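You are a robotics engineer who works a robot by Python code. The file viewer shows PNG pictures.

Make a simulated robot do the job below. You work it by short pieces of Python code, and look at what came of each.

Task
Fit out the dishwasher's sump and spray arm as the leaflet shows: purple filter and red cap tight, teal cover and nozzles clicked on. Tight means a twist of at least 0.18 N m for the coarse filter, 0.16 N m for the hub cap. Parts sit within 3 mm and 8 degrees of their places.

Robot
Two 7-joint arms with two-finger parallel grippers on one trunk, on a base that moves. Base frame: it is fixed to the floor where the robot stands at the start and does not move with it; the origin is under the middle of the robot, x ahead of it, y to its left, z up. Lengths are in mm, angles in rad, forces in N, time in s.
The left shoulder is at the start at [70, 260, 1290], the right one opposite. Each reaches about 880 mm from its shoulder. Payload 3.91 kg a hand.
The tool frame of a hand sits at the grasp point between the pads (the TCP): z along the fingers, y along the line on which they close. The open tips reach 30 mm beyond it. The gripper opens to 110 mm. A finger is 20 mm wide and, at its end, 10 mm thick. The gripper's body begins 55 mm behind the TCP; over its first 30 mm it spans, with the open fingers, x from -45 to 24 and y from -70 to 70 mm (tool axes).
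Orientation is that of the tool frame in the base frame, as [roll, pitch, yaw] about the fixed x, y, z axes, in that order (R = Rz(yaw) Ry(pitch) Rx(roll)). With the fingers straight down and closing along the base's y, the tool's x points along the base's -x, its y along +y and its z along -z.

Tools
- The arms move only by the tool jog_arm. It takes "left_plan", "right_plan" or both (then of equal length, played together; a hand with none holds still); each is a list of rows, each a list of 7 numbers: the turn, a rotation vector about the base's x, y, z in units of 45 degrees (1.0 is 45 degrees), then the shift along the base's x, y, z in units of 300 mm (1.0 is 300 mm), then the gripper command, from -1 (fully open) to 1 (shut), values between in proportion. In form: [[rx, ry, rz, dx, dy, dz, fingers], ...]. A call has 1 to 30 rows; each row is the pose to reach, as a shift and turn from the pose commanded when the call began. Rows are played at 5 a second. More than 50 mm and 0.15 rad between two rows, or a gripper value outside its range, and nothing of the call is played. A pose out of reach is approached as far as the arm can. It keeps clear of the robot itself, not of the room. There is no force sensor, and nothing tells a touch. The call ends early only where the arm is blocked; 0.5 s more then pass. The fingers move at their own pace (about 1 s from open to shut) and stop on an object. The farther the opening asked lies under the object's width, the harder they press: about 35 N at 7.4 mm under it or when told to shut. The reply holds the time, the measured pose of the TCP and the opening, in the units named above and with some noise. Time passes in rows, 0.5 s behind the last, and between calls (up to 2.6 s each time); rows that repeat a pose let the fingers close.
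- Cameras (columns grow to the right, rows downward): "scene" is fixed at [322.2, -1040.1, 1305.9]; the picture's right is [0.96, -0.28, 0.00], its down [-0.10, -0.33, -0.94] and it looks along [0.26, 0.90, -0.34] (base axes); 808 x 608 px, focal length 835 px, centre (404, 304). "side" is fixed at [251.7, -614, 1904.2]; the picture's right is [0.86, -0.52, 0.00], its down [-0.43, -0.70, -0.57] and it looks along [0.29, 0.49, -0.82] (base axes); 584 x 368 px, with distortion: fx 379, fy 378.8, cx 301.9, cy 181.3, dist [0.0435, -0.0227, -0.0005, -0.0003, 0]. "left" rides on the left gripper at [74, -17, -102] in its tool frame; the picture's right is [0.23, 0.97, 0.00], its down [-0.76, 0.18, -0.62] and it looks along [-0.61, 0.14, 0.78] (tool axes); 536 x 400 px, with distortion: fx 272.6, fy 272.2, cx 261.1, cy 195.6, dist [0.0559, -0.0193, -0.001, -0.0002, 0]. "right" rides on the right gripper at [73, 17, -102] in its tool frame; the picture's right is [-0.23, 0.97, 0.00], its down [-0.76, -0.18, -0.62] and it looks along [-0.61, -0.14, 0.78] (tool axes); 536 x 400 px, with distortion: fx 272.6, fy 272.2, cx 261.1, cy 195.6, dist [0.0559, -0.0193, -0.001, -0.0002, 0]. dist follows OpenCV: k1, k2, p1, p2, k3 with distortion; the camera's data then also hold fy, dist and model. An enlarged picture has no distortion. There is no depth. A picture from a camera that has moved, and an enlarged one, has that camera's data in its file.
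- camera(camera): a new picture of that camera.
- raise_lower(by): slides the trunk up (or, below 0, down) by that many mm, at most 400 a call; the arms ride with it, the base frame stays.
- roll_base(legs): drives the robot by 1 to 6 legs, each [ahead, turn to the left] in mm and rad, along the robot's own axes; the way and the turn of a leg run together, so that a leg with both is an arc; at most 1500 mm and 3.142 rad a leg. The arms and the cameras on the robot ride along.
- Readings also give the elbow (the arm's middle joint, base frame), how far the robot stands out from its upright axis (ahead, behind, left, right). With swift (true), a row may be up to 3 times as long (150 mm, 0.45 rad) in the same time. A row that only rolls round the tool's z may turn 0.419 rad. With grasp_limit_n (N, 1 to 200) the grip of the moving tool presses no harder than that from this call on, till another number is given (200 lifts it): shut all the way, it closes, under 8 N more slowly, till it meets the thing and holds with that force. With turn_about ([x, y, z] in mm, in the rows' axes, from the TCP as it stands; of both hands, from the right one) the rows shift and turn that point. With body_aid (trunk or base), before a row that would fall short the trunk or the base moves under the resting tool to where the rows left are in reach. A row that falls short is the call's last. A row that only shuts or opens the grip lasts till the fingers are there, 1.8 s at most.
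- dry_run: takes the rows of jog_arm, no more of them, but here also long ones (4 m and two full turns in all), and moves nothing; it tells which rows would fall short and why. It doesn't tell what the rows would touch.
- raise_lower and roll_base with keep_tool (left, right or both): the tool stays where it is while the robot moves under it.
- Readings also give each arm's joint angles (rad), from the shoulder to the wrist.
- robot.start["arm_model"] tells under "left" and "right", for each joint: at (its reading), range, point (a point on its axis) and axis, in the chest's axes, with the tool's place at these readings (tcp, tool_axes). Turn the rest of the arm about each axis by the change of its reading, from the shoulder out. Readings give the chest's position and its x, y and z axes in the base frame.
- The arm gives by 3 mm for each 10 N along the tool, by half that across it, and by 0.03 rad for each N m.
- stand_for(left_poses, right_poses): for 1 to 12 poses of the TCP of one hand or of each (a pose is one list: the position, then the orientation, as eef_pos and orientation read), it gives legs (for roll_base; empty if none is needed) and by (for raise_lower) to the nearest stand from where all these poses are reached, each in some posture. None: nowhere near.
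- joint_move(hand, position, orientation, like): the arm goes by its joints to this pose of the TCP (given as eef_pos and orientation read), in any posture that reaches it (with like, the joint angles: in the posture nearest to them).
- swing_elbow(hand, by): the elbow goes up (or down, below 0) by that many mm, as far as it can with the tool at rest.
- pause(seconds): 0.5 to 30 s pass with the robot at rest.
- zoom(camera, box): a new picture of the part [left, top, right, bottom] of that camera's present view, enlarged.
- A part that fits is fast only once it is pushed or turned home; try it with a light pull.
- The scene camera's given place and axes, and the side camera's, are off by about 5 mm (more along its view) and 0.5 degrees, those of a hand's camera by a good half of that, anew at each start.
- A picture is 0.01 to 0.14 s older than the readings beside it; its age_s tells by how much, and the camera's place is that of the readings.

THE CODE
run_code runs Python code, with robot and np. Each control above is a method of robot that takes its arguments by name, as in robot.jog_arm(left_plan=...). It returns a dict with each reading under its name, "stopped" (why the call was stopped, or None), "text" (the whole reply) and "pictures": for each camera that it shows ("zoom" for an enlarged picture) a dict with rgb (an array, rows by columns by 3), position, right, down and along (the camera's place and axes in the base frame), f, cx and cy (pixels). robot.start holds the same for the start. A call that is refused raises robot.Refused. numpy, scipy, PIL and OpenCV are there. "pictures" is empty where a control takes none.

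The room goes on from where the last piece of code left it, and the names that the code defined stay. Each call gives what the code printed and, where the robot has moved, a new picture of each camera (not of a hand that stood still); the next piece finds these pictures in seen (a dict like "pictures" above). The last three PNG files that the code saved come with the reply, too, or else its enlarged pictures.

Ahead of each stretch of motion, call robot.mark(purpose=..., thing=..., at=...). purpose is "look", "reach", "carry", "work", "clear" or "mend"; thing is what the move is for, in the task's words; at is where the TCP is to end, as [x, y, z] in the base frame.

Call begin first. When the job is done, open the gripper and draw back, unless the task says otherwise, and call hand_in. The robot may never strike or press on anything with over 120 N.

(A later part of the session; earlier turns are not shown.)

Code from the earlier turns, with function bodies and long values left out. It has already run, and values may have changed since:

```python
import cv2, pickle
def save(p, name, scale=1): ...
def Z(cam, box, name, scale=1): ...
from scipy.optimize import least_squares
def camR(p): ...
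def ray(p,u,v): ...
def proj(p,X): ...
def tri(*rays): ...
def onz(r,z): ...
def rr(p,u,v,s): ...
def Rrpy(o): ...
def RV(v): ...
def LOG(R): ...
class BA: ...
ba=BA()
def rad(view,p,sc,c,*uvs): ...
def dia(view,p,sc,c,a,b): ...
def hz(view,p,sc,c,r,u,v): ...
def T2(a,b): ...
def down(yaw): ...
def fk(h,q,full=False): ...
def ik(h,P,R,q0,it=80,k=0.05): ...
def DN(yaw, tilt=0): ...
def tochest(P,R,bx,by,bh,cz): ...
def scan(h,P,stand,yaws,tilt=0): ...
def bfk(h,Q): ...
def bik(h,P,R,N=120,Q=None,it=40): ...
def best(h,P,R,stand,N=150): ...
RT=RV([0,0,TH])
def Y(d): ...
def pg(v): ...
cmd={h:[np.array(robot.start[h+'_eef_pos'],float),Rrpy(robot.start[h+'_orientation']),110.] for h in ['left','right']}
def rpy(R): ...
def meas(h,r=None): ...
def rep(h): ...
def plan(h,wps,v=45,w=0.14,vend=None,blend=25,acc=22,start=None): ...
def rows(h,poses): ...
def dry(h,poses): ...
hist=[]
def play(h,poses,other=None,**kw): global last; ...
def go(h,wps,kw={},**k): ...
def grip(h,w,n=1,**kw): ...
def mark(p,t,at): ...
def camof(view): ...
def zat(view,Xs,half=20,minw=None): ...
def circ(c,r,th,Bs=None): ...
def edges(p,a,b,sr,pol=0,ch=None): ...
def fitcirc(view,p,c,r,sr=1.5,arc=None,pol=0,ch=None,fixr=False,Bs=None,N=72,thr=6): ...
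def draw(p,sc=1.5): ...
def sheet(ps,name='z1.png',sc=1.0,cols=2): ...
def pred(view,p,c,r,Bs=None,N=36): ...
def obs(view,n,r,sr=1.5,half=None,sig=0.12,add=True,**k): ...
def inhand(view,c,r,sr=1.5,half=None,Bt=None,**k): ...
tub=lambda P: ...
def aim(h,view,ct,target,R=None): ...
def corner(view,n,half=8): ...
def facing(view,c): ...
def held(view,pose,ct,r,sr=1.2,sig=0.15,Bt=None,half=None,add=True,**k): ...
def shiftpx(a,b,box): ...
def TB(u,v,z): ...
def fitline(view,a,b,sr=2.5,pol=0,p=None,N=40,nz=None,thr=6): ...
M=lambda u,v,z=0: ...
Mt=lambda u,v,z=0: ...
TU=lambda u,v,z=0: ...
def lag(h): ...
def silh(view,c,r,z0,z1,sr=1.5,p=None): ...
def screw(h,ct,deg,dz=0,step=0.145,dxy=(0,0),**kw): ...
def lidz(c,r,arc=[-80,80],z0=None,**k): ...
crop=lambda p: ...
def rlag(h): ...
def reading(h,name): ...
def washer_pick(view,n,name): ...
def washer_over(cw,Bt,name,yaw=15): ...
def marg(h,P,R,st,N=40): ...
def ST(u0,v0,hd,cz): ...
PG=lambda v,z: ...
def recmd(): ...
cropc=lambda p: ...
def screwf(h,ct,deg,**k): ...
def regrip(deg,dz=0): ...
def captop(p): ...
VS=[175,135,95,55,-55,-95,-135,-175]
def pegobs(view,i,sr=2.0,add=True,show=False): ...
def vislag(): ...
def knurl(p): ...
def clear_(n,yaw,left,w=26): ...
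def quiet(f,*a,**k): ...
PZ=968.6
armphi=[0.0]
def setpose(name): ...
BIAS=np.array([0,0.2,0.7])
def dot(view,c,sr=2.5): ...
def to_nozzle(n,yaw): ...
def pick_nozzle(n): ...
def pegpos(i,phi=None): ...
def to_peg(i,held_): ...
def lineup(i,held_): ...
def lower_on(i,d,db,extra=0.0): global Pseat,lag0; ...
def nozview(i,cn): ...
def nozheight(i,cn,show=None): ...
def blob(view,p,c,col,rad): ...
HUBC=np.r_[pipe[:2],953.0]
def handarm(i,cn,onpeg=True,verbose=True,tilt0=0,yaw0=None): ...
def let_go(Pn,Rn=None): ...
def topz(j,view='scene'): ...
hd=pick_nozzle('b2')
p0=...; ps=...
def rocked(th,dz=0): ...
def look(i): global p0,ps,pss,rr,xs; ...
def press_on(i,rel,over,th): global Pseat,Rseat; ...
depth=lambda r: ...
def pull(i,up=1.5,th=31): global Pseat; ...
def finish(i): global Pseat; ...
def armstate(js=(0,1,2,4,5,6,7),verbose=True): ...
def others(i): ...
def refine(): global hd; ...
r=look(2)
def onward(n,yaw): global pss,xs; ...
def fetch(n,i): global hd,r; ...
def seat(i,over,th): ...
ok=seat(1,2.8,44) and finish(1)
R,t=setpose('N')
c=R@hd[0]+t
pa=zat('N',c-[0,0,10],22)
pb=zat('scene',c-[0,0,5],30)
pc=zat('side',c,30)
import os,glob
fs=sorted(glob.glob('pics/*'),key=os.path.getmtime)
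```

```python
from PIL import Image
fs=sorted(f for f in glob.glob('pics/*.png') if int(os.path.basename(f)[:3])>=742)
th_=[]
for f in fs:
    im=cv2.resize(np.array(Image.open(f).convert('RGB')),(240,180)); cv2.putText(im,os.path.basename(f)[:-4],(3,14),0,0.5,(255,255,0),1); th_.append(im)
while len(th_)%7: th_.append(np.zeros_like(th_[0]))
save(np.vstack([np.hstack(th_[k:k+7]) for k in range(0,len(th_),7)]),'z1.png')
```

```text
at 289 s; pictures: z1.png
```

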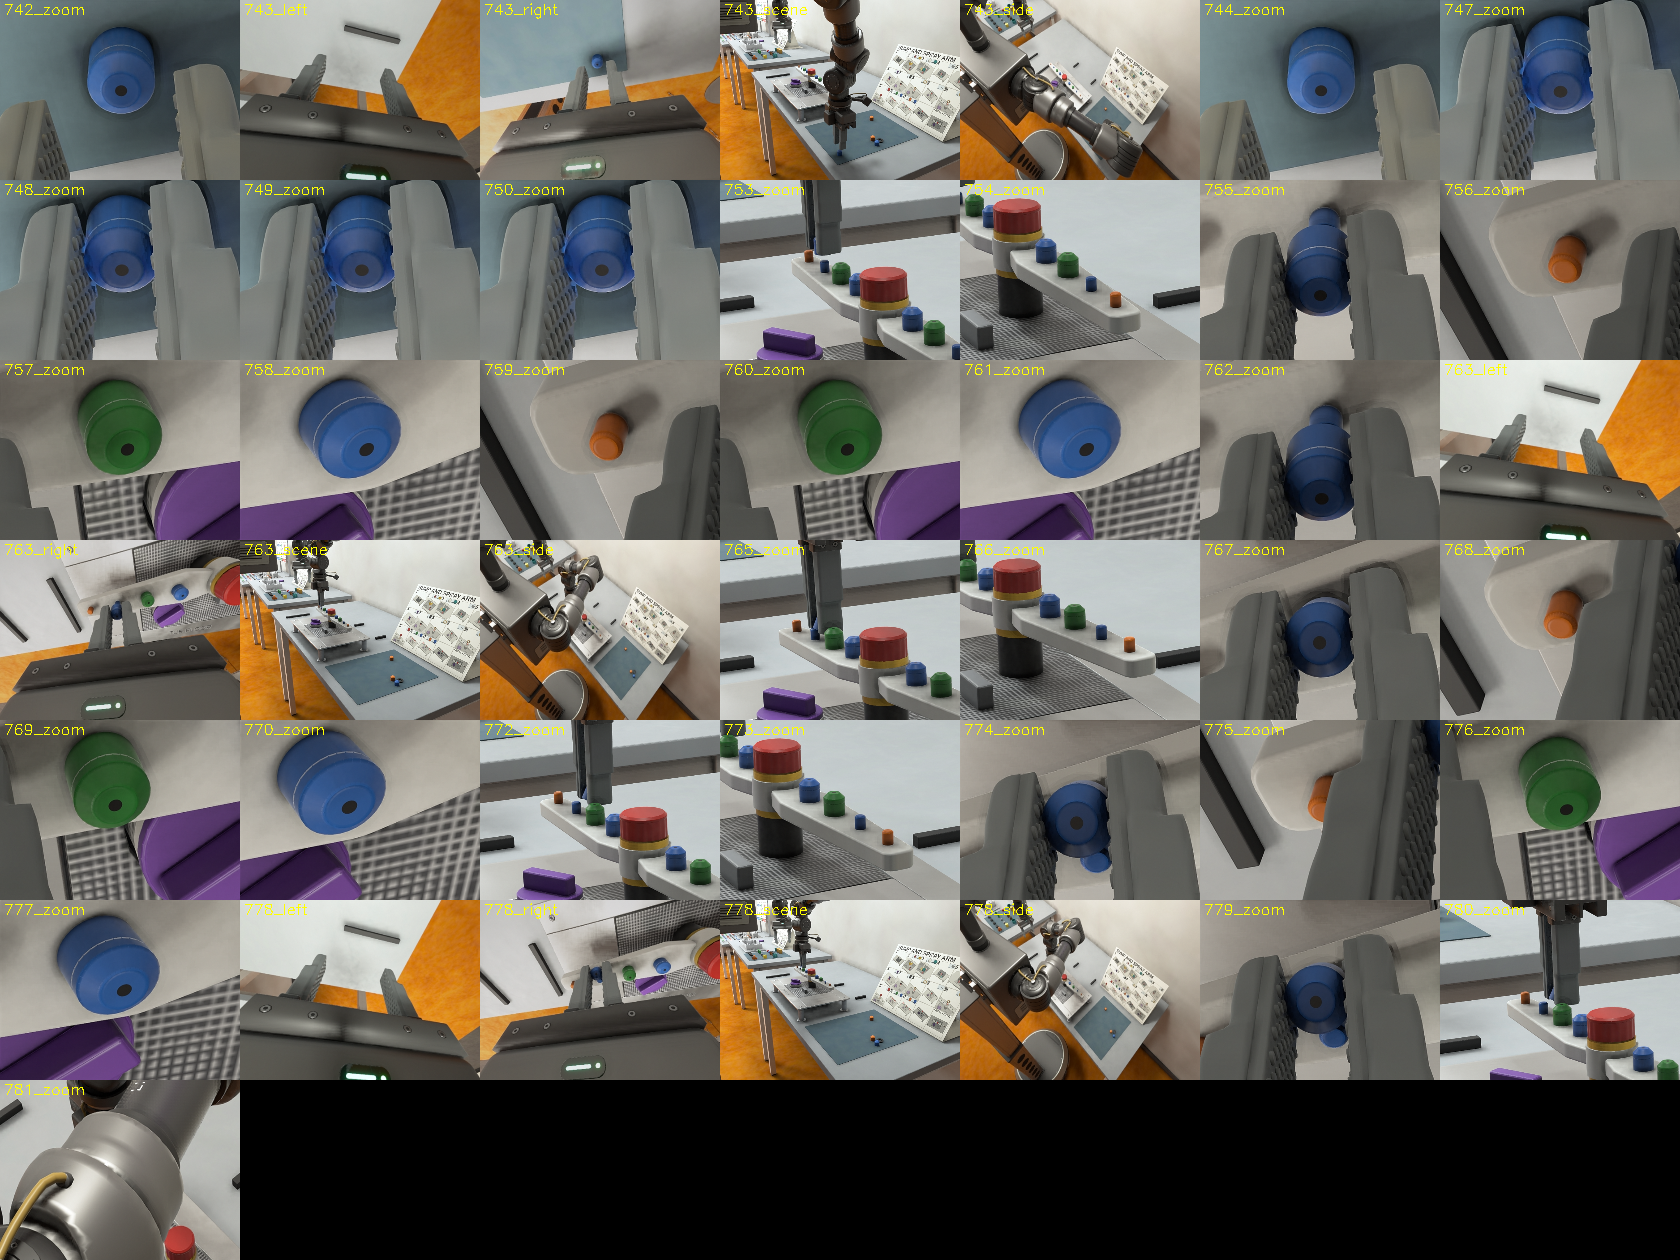

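```python
import json
def loadp(n):
    p=json.load(open(f'pics/{n}_zoom.json')); p={k:(np.array(v) if isinstance(v,list) else v) for k,v in p.items()}; p['rgb']=np.array(Image.open(f'pics/{n}_zoom.png').convert('RGB')); return p
print(json.load(open('pics/762_zoom.json')))
xs,pss=armstate(js=(0,1,2,4,5,6,7)); armphi[0]=xs[1]/1000
R,t=setpose('N')
f,p=dot('N',pegpos(2)+[0,0,6.9]); c=f['c']
for nm,h,rr_,arc,pol in [('top',17,4.4,None,0),('shoulder far',13,8,[100,260],0),('shoulder near',13,8,[-60,60],0),('seam',9.5,8,[-60,60],0),('bottom',0,8,[-70,70],1)]:
    g=fitcirc('N',p,c-[0,0,17-h],rr_,0.9,arc=arc,pol=pol,fixr=False,thr=3); print(nm,g and (RT.T@(g['c']-c),g['r'],g['inl']))
sheet([p,loadp(767),loadp(762),loadp(765)],'z1.png',1.3)
```

```text
{'position': [556.5, 218.4, 1110.8], 'right': [-0.0127, -0.9999, -0.0043], 'down': [-0.7814, 0.0073, 0.6239], 'along': [-0.6238, 0.0112, -0.7814], 'f': 1615.8, 'cx': 271.2, 'cy': 458.3, 'age_s': 0.044}
  arm tilt mrad (+: left end up) 0.1 yaw 58.1 du -0.16 dz -0.30 areas {0: 84, 1: 76, 2: 267, 4: 269, 5: 261, 6: 77, 7: 82} res 0.12
top (array([-0.49,  0.21,  0.  ]), np.float64(4.75), 0.61)
shoulder far (array([-0.31, -0.  , -4.  ]), np.float64(7.95), 0.92)
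shoulder near (array([-1.8 , -0.53, -4.  ]), np.float64(9.3), 0.7)
seam (array([ 0.19,  0.03, -7.5 ]), np.float64(7.55), 0.9)
bottom (array([ -0.1 ,   0.06, -17.  ]), np.float64(8.0), 0.83)
at 289 s; pictures: none, as the robot has not moved
```

```python
sheet([p,loadp(767),loadp(762),loadp(765)],'z2.png',1.1)
# nozzle model in tool frame: list of (depth below top, radius, arcs(0=toward camera), polarity)
def noz_edges(p,cn,ax,spec,sr):
    R,t=ba.tool('N'); tc=ba.he('right')[1]; out=[]
    e1=np.array([1.,0,0]); e1-=ax*(e1@ax); e1/=np.linalg.norm(e1); e2=np.cross(ax,e1); Bs=np.c_[e1,e2,ax]
    for k,(dz,rad,arcs,pol,ch) in enumerate(spec):
        th=np.concatenate([np.radians(np.arange(a,b,4)) for a,b in np.reshape(arcs,(-1,2))])
        W=lambda r_,th_:circ(cn-ax*dz,r_,th_,Bs)@R.T+t
        a=ba.proj('N',p,W(rad,th)); b=ba.proj('N',p,W(rad+0.1,th)); tn=ba.proj('N',p,W(rad,th+0.01))-a
        n=np.c_[tn[:,1],-tn[:,0]]; n/=np.linalg.norm(n,axis=1)[:,None]; n*=np.sign((n*(b-a)).sum(1))[:,None]
        e,st=edges(p,a,a+n,sr,pol,ch); ok=st>max(2.5,0.3*np.median(st)); out.append((dz,rad,th[ok],e[ok],n[ok]))
    return out
def noz_fit(p,cn,ang,spec,ysig=0.05):
    R,t=ba.tool('N'); x=np.r_[cn,ang,0]; AX=lambda x:np.array([np.sin(x[3]),x[4],-np.cos(x[3])])/np.hypot(1,x[4])
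    for sr in (9,4,2.5):
        E=noz_edges(p,x[:3],AX(x),spec,sr)
        def res(y):
            ax=AX(y); e1=np.array([1.,0,0]); e1-=ax*(e1@ax); e1/=np.linalg.norm(e1); Bs=np.c_[e1,np.cross(ax,e1),ax]
            return np.concatenate([((ba.proj('N',p,circ(y[:3]-ax*dz,rad,th,Bs)@R.T+t)-e)*n).sum(1) for dz,rad,th,e,n in E if len(th)]+[[(y[1]+0.07)/ysig,y[4]/0.004]])
        so=least_squares(res,x,loss='cauchy',f_scale=0.7); x=so.x
    p['marks']=[e for dz,rad,th,e,n in E]; ax=AX(x); e1=np.array([1.,0,0]); e1-=ax*(e1@ax); e1/=np.linalg.norm(e1); Bs=np.c_[e1,np.cross(ax,e1),ax]
    p['lines']=[ba.proj('N',p,circ(x[:3]-ax*dz,rad,np.linspace(0,6.283,40),Bs)@R.T+t) for dz,rad,*_ in spec]
    print('  dot',x[:3],'tilt deg %.2f side %.2f'%(np.degrees(x[3]),np.degrees(x[4])),'bottom',x[:3]-17*ax,'median px %.2f'%np.median(abs(so.fun)))
    return x[:3],ax
```

```text
at 289 s; pictures: z2.png
```

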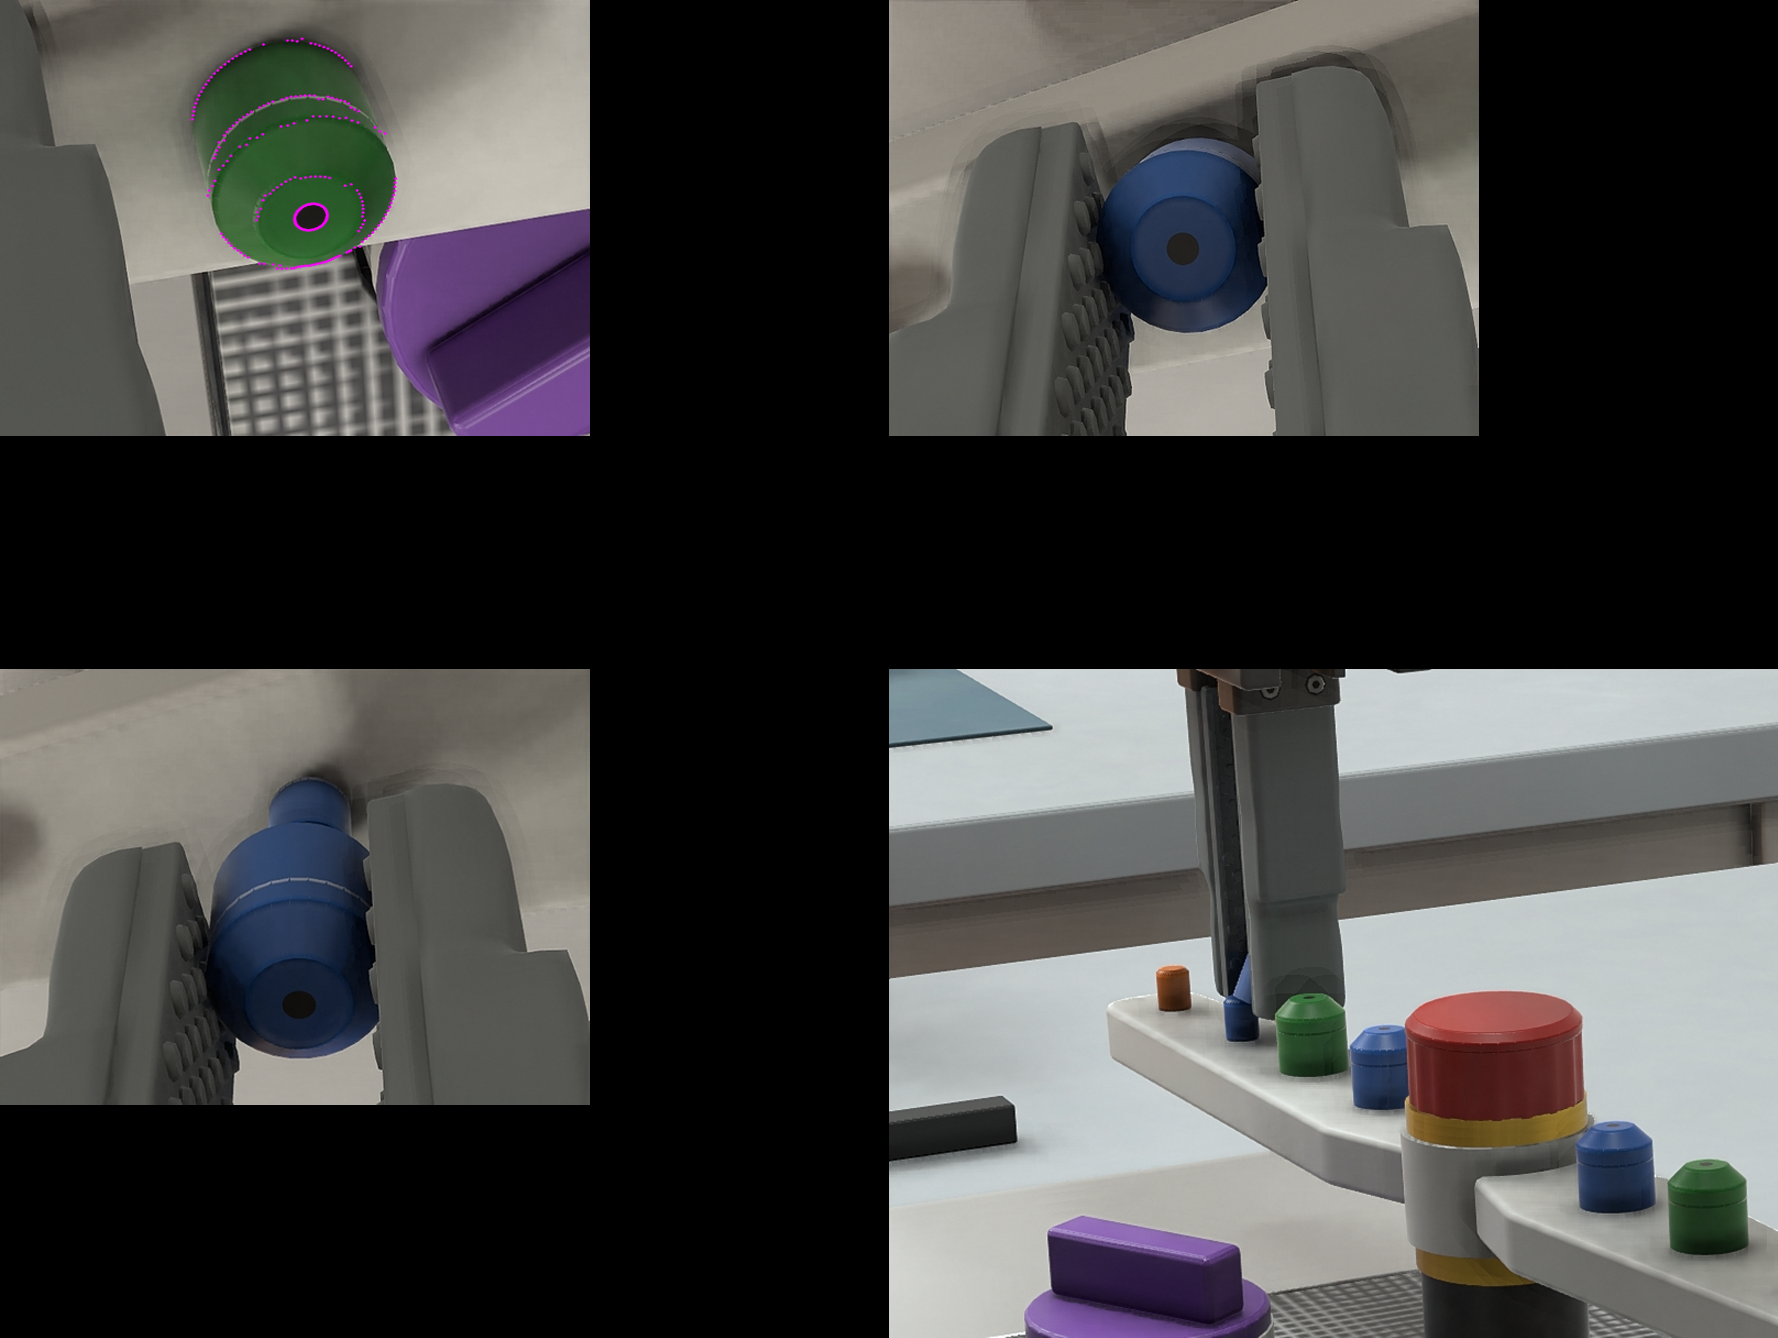

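```python
R,t=setpose('N'); p=zat('N',R@np.array([0,0,24.])+t,16)
CH=[1,0.4,-0.4]
specT=[(0,1.39,[0,360],1,None),(3.7,7.95,[150,235],1,CH),(17,8,[-50,5],1,CH)]
for a0 in (24,28):
    cnT,axT=noz_fit(p,np.array([3.2,-0.07,16.]),np.radians(a0),specT)
p['pred']=p['lines']
specU=[(0,1.39,[0,360],1,None),(3.7,7.95,[150,215],1,CH),(17,8,[-70,-40],1,CH)]
q=loadp(762); noz_fit(q,np.array([-0.4,-0.07,17.]),0,[(0,1.39,[0,360],1,None),(3.7,7.95,[150,215],1,CH),(17,8,[-55,-35,35,60],1,CH)]); q['pred']=q['lines']
sheet([p,q],'z1.png',1.6)
```

```text
dot [ 3.36 -0.04 16.12] tilt deg 26.40 side -0.02 bottom [-4.2  -0.03 31.35] median px 0.06
  dot [ 2.21 -0.33 18.01] tilt deg 28.84 side 0.12 bottom [-5.99 -0.36 32.9 ] median px 0.23
  dot [-0.48 -0.1  17.04] tilt deg 0.45 side -0.13 bottom [-0.62 -0.06 34.04] median px 0.07
at 289 s; pictures: z1.png
```

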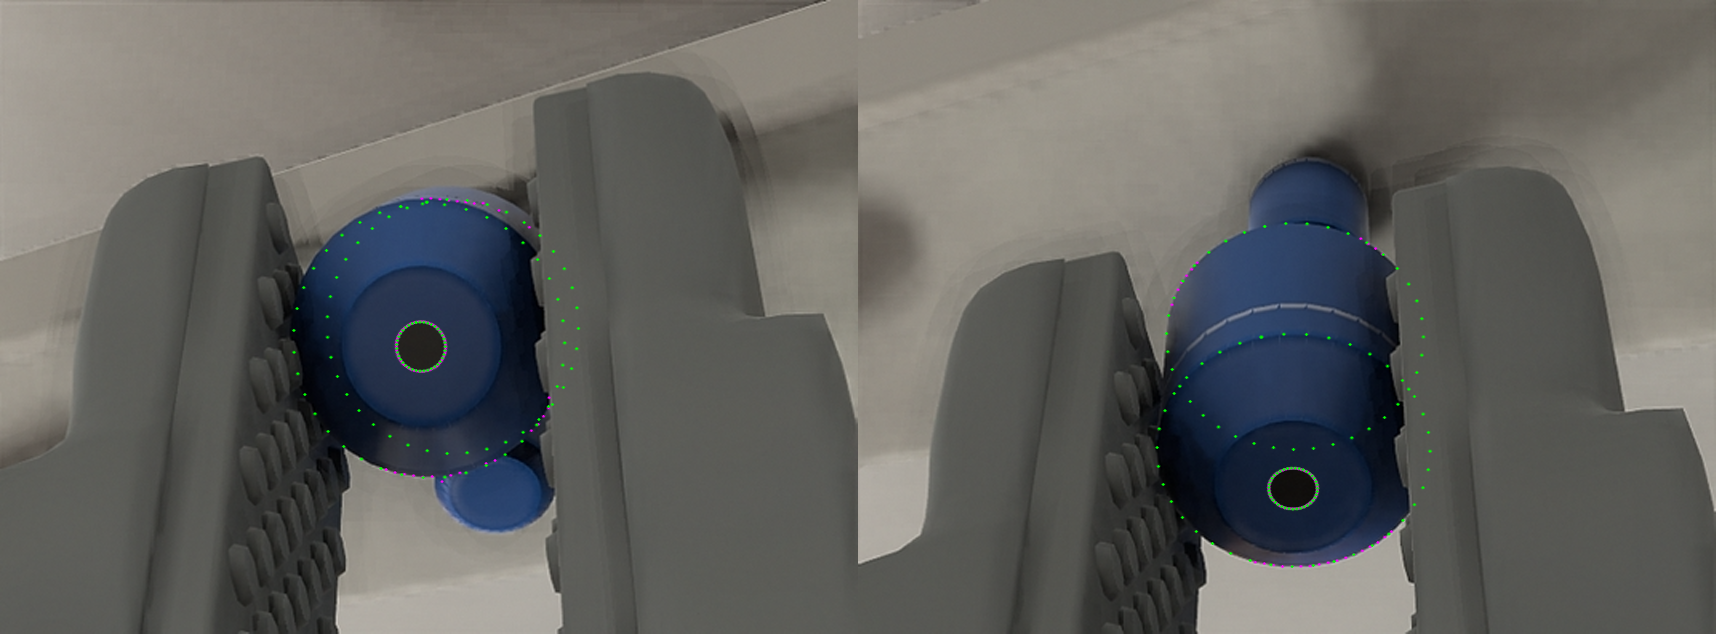

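```python
cnT,axT=noz_fit(p,np.array([3.36,-0.05,16.1]),np.radians(26),specT)
hd=(cnT,axT,None); nbT=cnT-17*axT
R0=cmd['right'][1]; P0=cmd['right'][0].copy(); Ru=RV([0,0,armphi[0]*0.5])@DN(Y(180))
w=np.cross(Ru@axT,[0,0,1.]); Rt=RV(w/np.linalg.norm(w)*np.arcsin(np.linalg.norm(w)))@Ru; print(Rt@axT)
pg=pegpos(1)+RT@[xs[2],0,0]; B0=P0+BIAS+R0@nbT; print('bottom now',B0,'peg',pg)
Tq=pg+[0,0,3]-Rt@nbT-BIAS
Rm=RV(LOG(Rt@R0.T)*0.15)@R0; Rm2=RV(LOG(Rt@R0.T)*0.9)@R0
wps=[(B0+[0,0,11]-Rm@nbT-BIAS,Rm,None,8),(pg+[0,0,9]-Rm2@nbT-BIAS,Rm2,None,25),(Tq,Rt,None,8)]
pl=plan('right',wps,blend=5,v=25,w=0.11)
for q_ in pl: print(RT.T@(q_[0]+BIAS+q_[1]@nbT-pg), [round((q_[0]+BIAS+q_[1]@[x_,0,30])[2]-PZ,1) for x_ in(-10,10)])
print(dry('right',pl+plan('right',[(Tq-[0,0,10],)],start=pl[-1])))
```

```text
dot [ 3.36 -0.04 16.12] tilt deg 26.40 side -0.02 bottom [-4.2  -0.03 31.35] median px 0.06
[0. 0. 1.]
bottom now [487.01 219.26 966.34] peg [474.07 217.28 968.6 ]
[13.06 -0.86  2.64] [np.float64(3.8), np.float64(4.4)]
[12.97 -0.85  7.21] [np.float64(8.2), np.float64(9.4)]
[11.25 -0.75  8.55] [np.float64(9.2), np.float64(11.5)]
[ 7.59 -0.52  8.39] [np.float64(8.5), np.float64(12.7)]
[ 3.9  -0.27  8.53] [np.float64(8.0), np.float64(14.2)]
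[ 0.78 -0.06  8.88] [np.float64(7.9), np.float64(15.6)]
[ 0.01 -0.    6.74] [np.float64(5.5), np.float64(13.9)]
[0. 0. 3.] [np.float64(1.6), np.float64(10.5)]
dry 10 every row is in reach
True
at 289 s; pictures: scene, side
```

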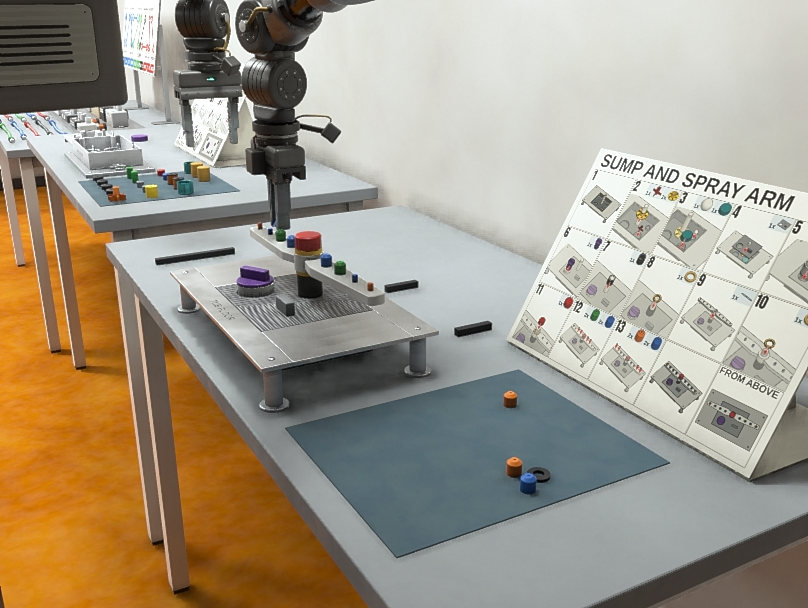

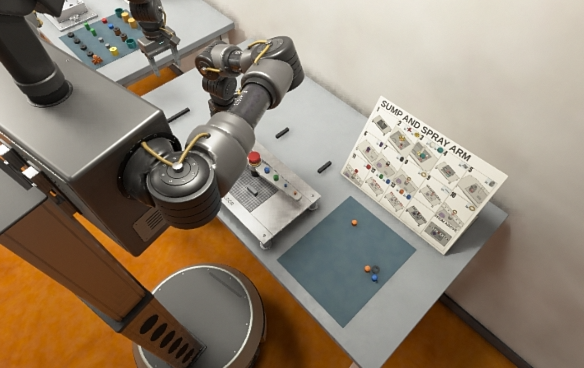

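```python
mark('mend','nozzle',Tq); play('right',pl)
r=look(1)
R,t=setpose('N'); p=zat('N',R@np.array([0,0,24.])+t,16); cnT,axT=noz_fit(p,cnT,np.radians(26.4),specT); p['pred']=p['lines']; print('axis in tub axes',RT.T@R@axT)
pb=zat('scene',pegpos(1),22)
sheet([p]+ps,'z1.png',0.9,2); sheet([pb],'z2.png')
```

```text
right pos [ 463.   215.1 1001.6] err [-1.21  0.55  0.75] rot err mrad [ 0.5 -1.1 -2.5] w 14.9 q [ 1.55 -0.41 -2.11  1.69 -1.36 -0.43  0.76] chest z 1387.2 t 290.9 
  arm tilt mrad (+: left end up) 0.0 yaw 58.1 du -0.13 dz -0.29 areas {2: 263, 4: 269, 5: 260, 6: 77, 7: 81} res 0.12
  lag 0.75 cmd-seat 9.71 in hand 16.13 nozzle top - peg top [-0.7   0.38 21.1 ] tilt 0 yaw 57 hand off [0.12 0.01 0.83] marks [0, 2, 3] res 1.0
  dot [ 3.37 -0.04 16.12] tilt deg 26.46 side -0.02 bottom [-4.2  -0.04 31.34] median px 0.06
axis in tub axes [-0. -0.  1.]
at 291 s; pictures: scene, right, side, z1.png, z2.png
```

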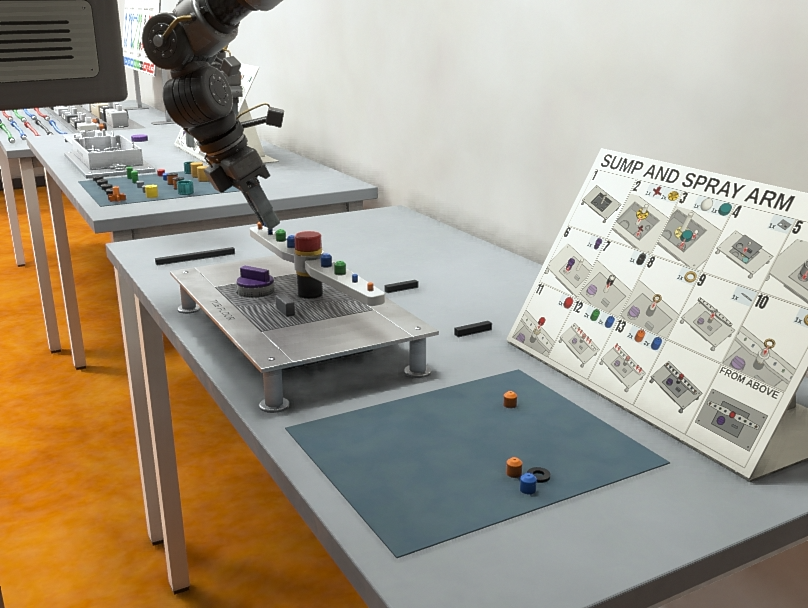

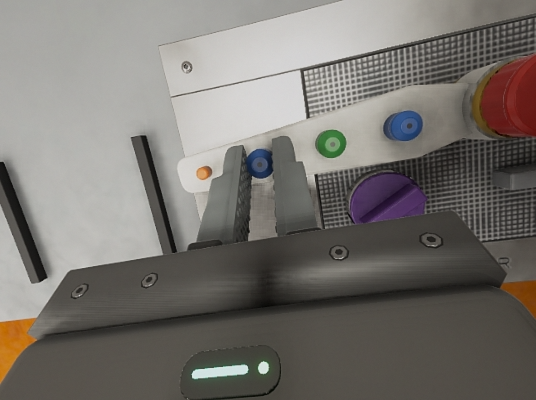

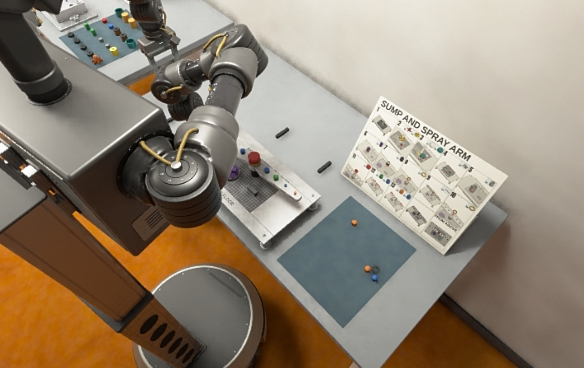

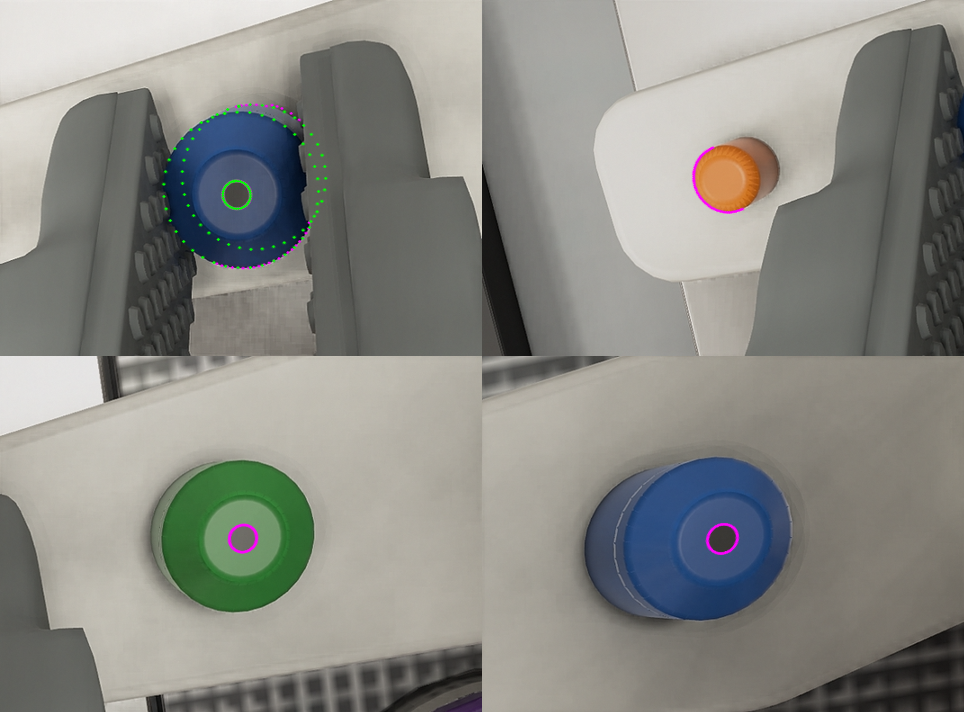

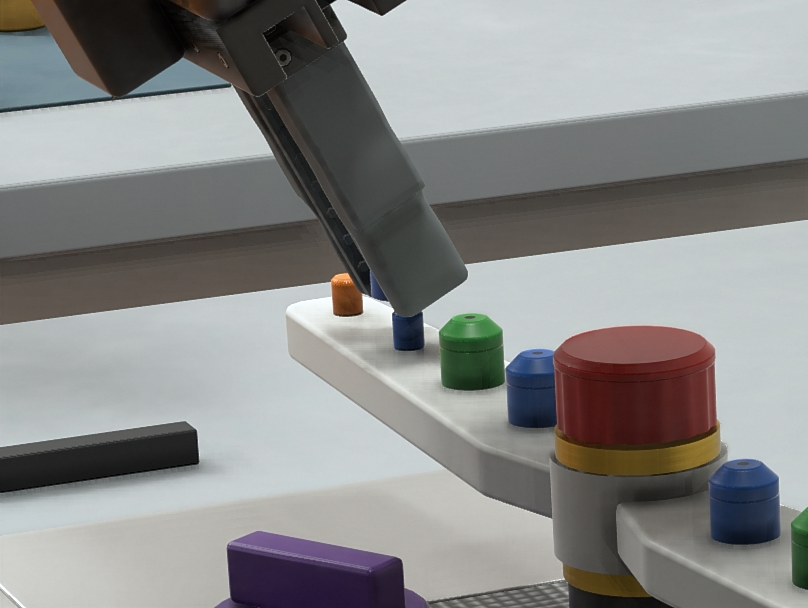

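```python
AX=lambda:RT@RV([0,0,xs[1]/1000])
def centre_to(i,rel,ztop,purpose='work'):
    """centre on the peg, and bring the nozzle's top to ztop over the peg's top"""
    P0=cmd['right'][0].copy(); P=P0-AX()@(rel-[0,-0.08,ztop]); mark(purpose,'nozzle',P)
    return go('right',[(np.r_[P[:2],P0[2]-min(1.5,(P0[2]-P[2])/3)],None,None,2.5),(P,None,None,2.5)],blend=0.7,vend=1.2)
centre_to(1,r,18.0,'mend'); r=look(1); sheet([p0],'z1.png')
```

```text
right pos [464.8 213.9 999.1] err [-0.21 -0.4   1.35] rot err mrad [-1.9  0.4 -3.5] w 14.9 q [ 1.55 -0.41 -2.12  1.68 -1.35 -0.43  0.75] chest z 1387.1 t 291.4 
  arm tilt mrad (+: left end up) 0.0 yaw 58.1 du -0.13 dz -0.28 areas {2: 263, 4: 269, 5: 259, 6: 77, 7: 81} res 0.12
  lag 1.35 cmd-seat 6.62 in hand 16.13 nozzle top - peg top [ 0.35  0.26 18.39] tilt -0 yaw 57 hand off [0.13 0.86 0.81] marks [0, 2, 3] res 0.9
at 291 s; pictures: scene, side, z1.png
```

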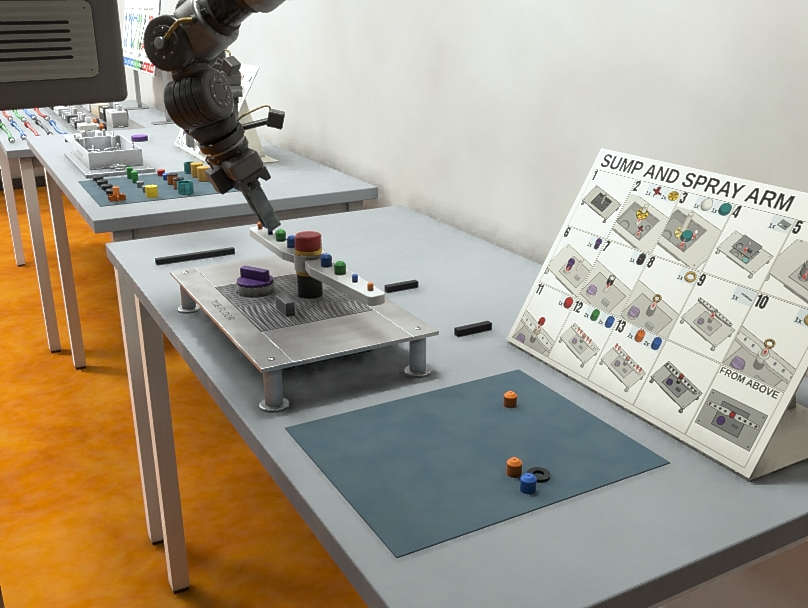

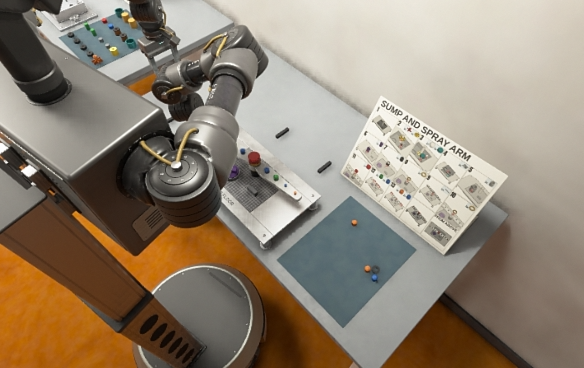

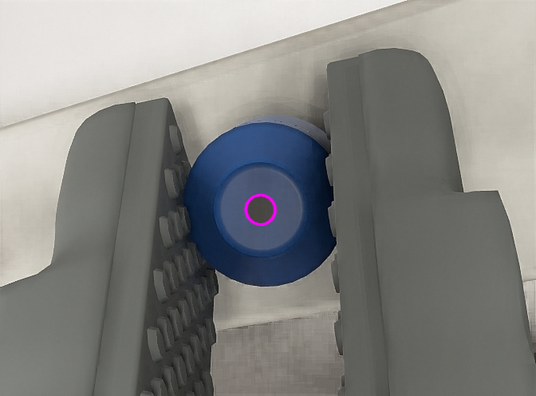

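```python
centre_to(1,r,13.5,'mend'); r=look(1); sheet([p0,zat('scene',pegpos(1),22)],'z1.png')
```

```text
right pos [463.3 214.8 994.3] err [-1.46  0.92  1.44] rot err mrad [ 0.   0.9 -2.5] w 14.9 q [ 1.54 -0.41 -2.13  1.68 -1.34 -0.44  0.75] chest z 1387.2 t 292.3 
  arm tilt mrad (+: left end up) -29.2 yaw 60.6 du -0.28 dz 0.37 areas {2: 262, 4: 263, 5: 261, 6: 78, 7: 81} res 0.18
  lag 1.44 cmd-seat 1.73 in hand 16.13 nozzle top - peg top [ 0.02 -0.63 16.58] tilt -28 yaw 60 hand off [0.26 0.3  0.27] marks [0, 2, 3] res 0.7
at 292 s; pictures: scene, right, side, z1.png
```

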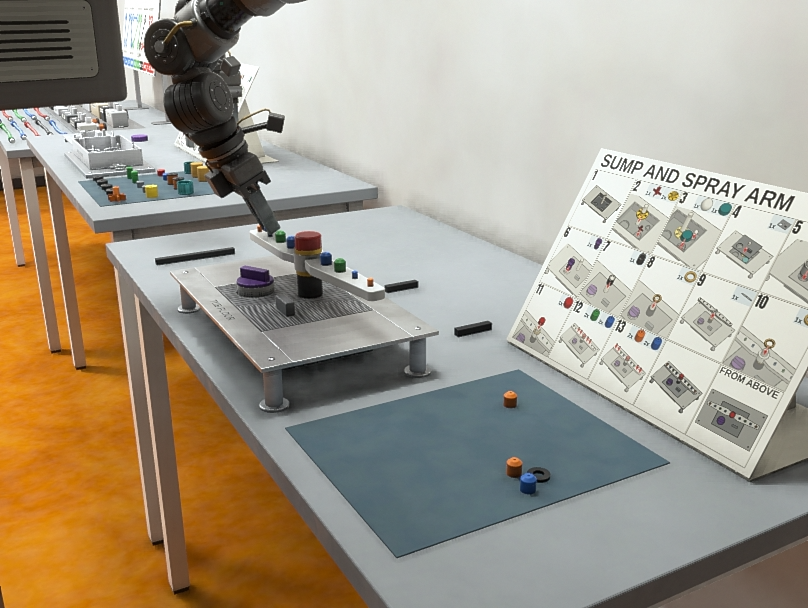

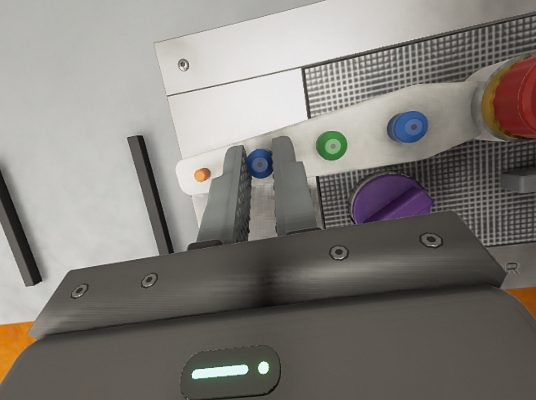

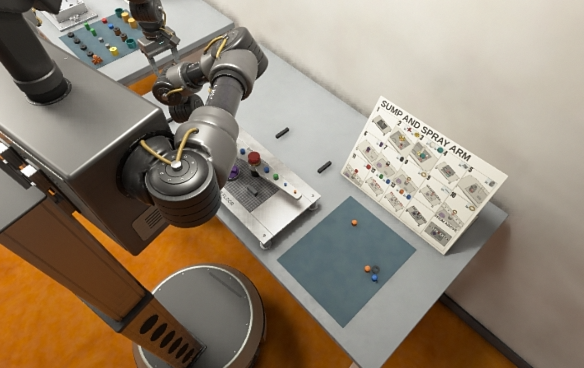

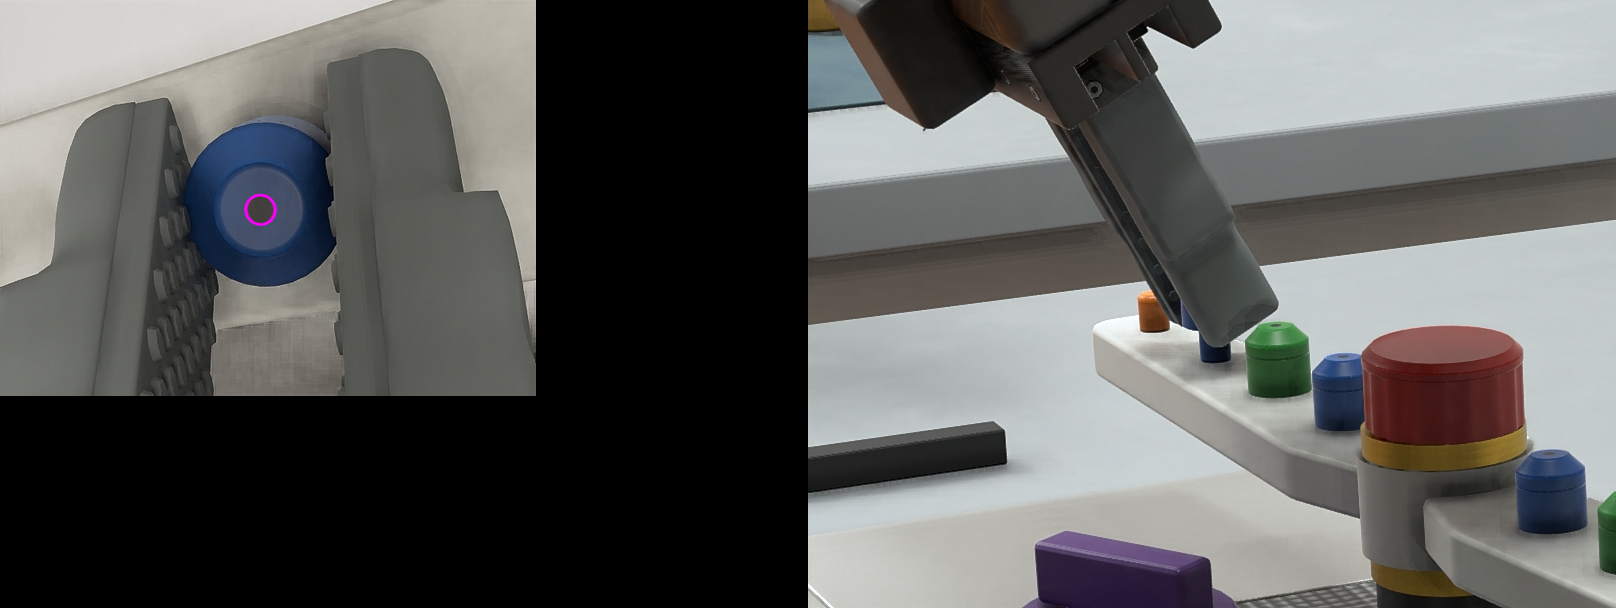

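```python
def side_off(i,z_noz=(1.5,6),show=True):
    """nozzle's axis minus peg's axis, sideways in the scene picture (0.94 u - 0.33 v), from the left edge of the nozzle and both of the peg"""
    A=AX()@RV([xs[0]/1000,0,0]); top=HUBC+RT@[xs[2],0,xs[3]]+A@[0,VS[i],PZ-HUBC[2]]
    p=zat('scene',top,10); R,t=ba.cam('scene'); w=(t-top)*[1,1,0]; w/=np.linalg.norm(w); s=np.cross([0,0,1],w); out=[]
    for zs,rad,sg,ax in [(np.linspace(-8,-5,10),4,-1,A[:,2]),(np.linspace(-8,-5,10),4,1,A[:,2]),(np.linspace(*z_noz,10),8,-1,np.array([0,0,1.]))]:
        W=top+zs[:,None]*ax+sg*rad*s; a=ba.proj('scene',p,W); b=ba.proj('scene',p,W+sg*s); k=np.linalg.norm(b-a,axis=1).mean()
        e,st=edges(p,a,b,1.5*k,0); o=((e-a)*(b-a)).sum(1)/k/k*sg; p.setdefault('marks',[]).append(e); out.append(o); print(o.round(2),st.round(0))
    print('peg',(np.median(out[0])+np.median(out[1]))/2,'grow',(np.median(out[1])-np.median(out[0]))/2,'nozzle',np.median(out[2]),'dir',RT.T@s)
    return p
p=side_off(1); im=draw(p,1); c_=np.array(p['marks'][0]).mean(0).astype(int)
save(cv2.resize(p['rgb'][c_[1]-90:c_[1]+50,c_[0]-70:c_[0]+110],None,fx=6,fy=6,interpolation=cv2.INTER_CUBIC),'z1.png')
R,t=setpose('N'); p=zat('N',R@np.array([0,0,24.])+t,16); c2,a2=noz_fit(p,cnT,np.radians(26.4),specT); print(RT.T@R@a2*1000)
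```

```text
[0.3  0.3  0.31 0.32 0.32 0.31 0.31 0.29 0.28 0.25] [ 68.  74.  75.  79.  82.  79.  81.  86.  91. 106.]
[0.06 0.06 0.05 0.04 0.03 0.04 0.07 0.19 0.77 1.09] [102. 102.  96.  98.  97.  95.  88.  57.  61.  62.]
[0.1  0.07 0.07 0.04 0.05 0.05 0.07 0.1  0.12 0.1 ] [55. 55. 60. 61. 62. 63. 59. 60. 58. 47.]
peg 0.1830530741571225 grow -0.1230128926301088 nozzle 0.07396311695680685 dir [ 0.94 -0.33  0.  ]
  dot [ 3.66  0.03 15.64] tilt deg 26.01 side -0.05 bottom [-3.79  0.04 30.92] median px 0.09
[ -6.12   0.2  999.98]
at 292 s; pictures: z1.png
```

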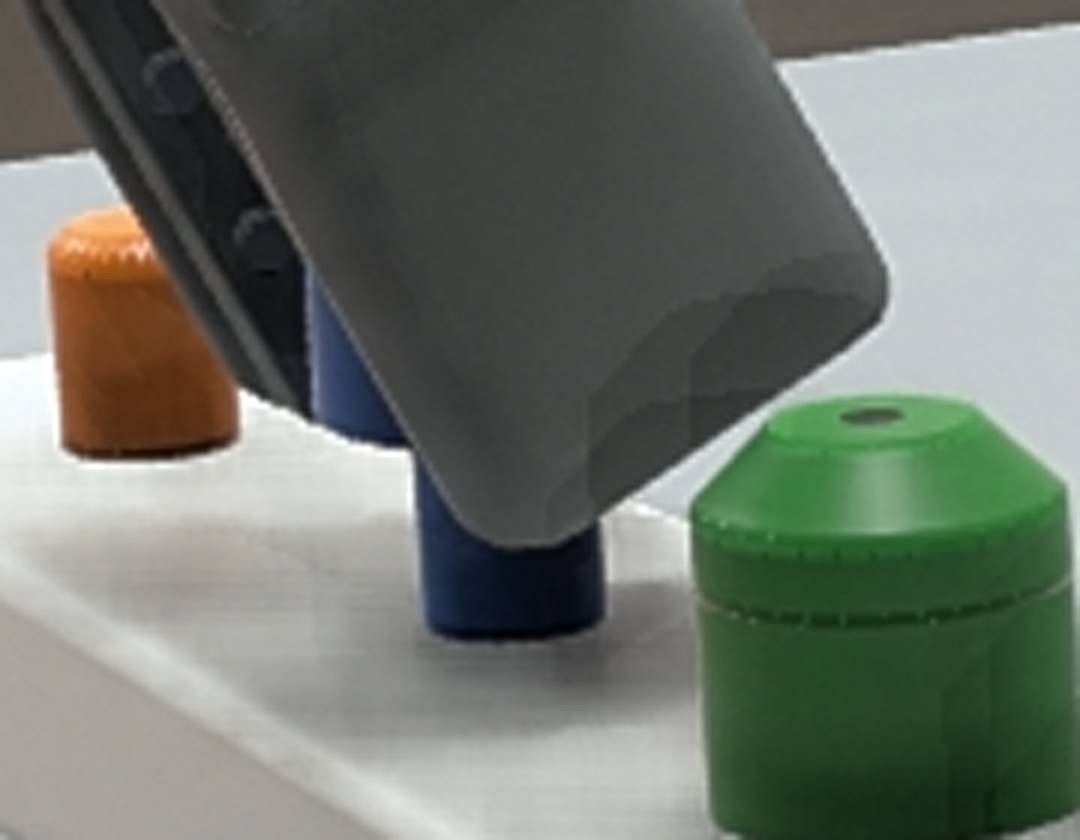

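```python
def about_bottom(dth,shift):
    P0,R0=cmd['right'][0],cmd['right'][1]; nb=hd[0]-17*hd[1]; B=P0+R0@nb; R1=RV(AX()@[dth/1000,0,0])@R0
    return B+AX()@np.array(shift,float)-R1@nb,R1
P1,R1=about_bottom(-33,[0,0.2,-1.0]); P2=P1+AX()@[0,-0.07,-2.0]
mark('mend','nozzle',P2); go('right',[(P1,R1,None,2),(P2,None,None,1.2)],blend=0.5,vend=1)
r=look(1); sheet([p0,zat('scene',pegpos(1),22)],'z1.png')
```

```text
right pos [464.3 216.4 991.7] err [-0.15  1.45  1.86] rot err mrad [ 1.2 -1.1  0.4] w 14.9 q [ 1.49 -0.41 -2.1   1.63 -1.4  -0.45  0.71] chest z 1388.2 t 294.2 
  arm tilt mrad (+: left end up) -33.4 yaw 61.0 du -0.22 dz 0.40 areas {2: 263, 4: 265, 5: 258, 6: 77, 7: 80} res 0.12
  lag 1.86 cmd-seat -1.30 in hand 16.13 nozzle top - peg top [-0.04 -0.15 14.62] tilt -33 yaw 59 hand off [-0.41  0.07  0.37] marks [0, 2, 3] res 0.6
at 294 s; pictures: scene, side, z1.png
```

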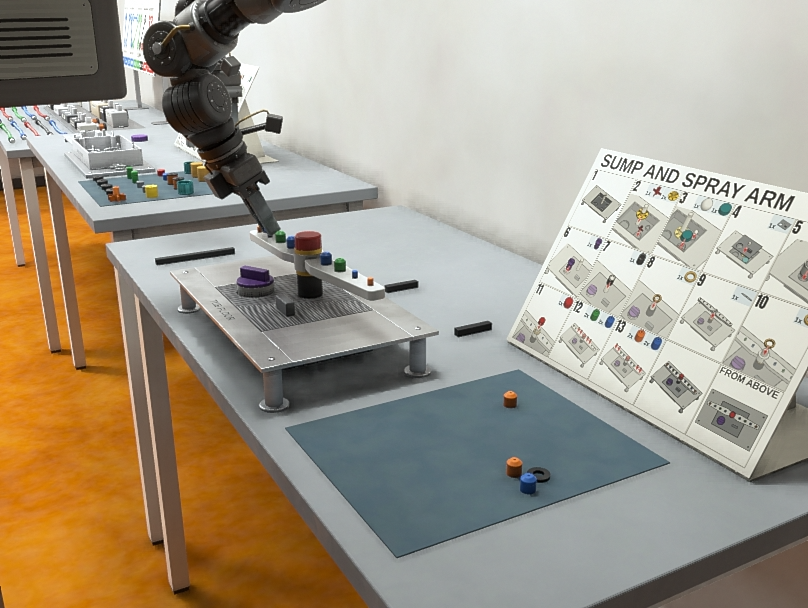

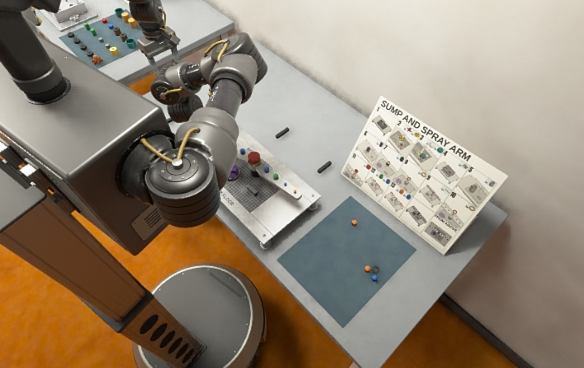

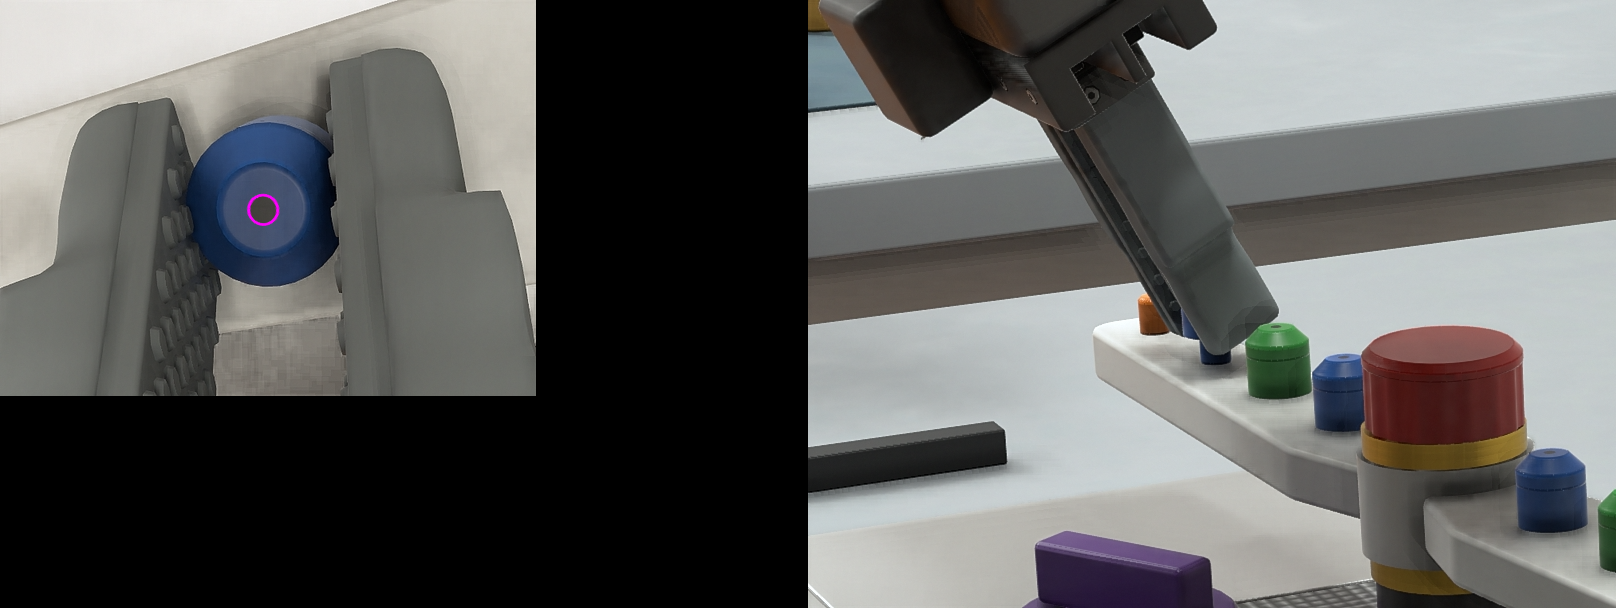

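```python
P1,R1=about_bottom(0,[0,-0.17,-4.9])
Rm=AX()@RV([0.033,0,0])@AX().T; P2=HUBC+Rm@(P1-HUBC)-[0,0,0.4]; R2=Rm@R1
mark('mend','nozzle',P2); go('right',[(P1,R1,None,2),(P1-[0,0,0.05],None,None,0.1),(P2,R2,None,2.5)],blend=0.01,vend=1)
r=look(1); sheet([p0,zat('scene',pegpos(1),22)],'z1.png')
```

```text
right pos [464.6 214.7 991. ] err [-0.21  0.99  2.02] rot err mrad [-2.1  1.3  3.5] w 14.9 q [ 1.51 -0.41 -2.12  1.66 -1.35 -0.46  0.73] chest z 1388.8 t 296.1 
  arm tilt mrad (+: left end up) -22.1 yaw 61.9 du -0.20 dz 0.22 areas {2: 264, 4: 264, 5: 261, 6: 76, 7: 80} res 0.21
  lag 2.02 cmd-seat -2.15 in hand 16.13 nozzle top - peg top [ 0.03 -0.38 11.83] tilt -20 yaw 61 hand off [-0.47  0.44  0.14] marks [0, 2, 3] res 0.5
at 296 s; pictures: scene, side, z1.png
```

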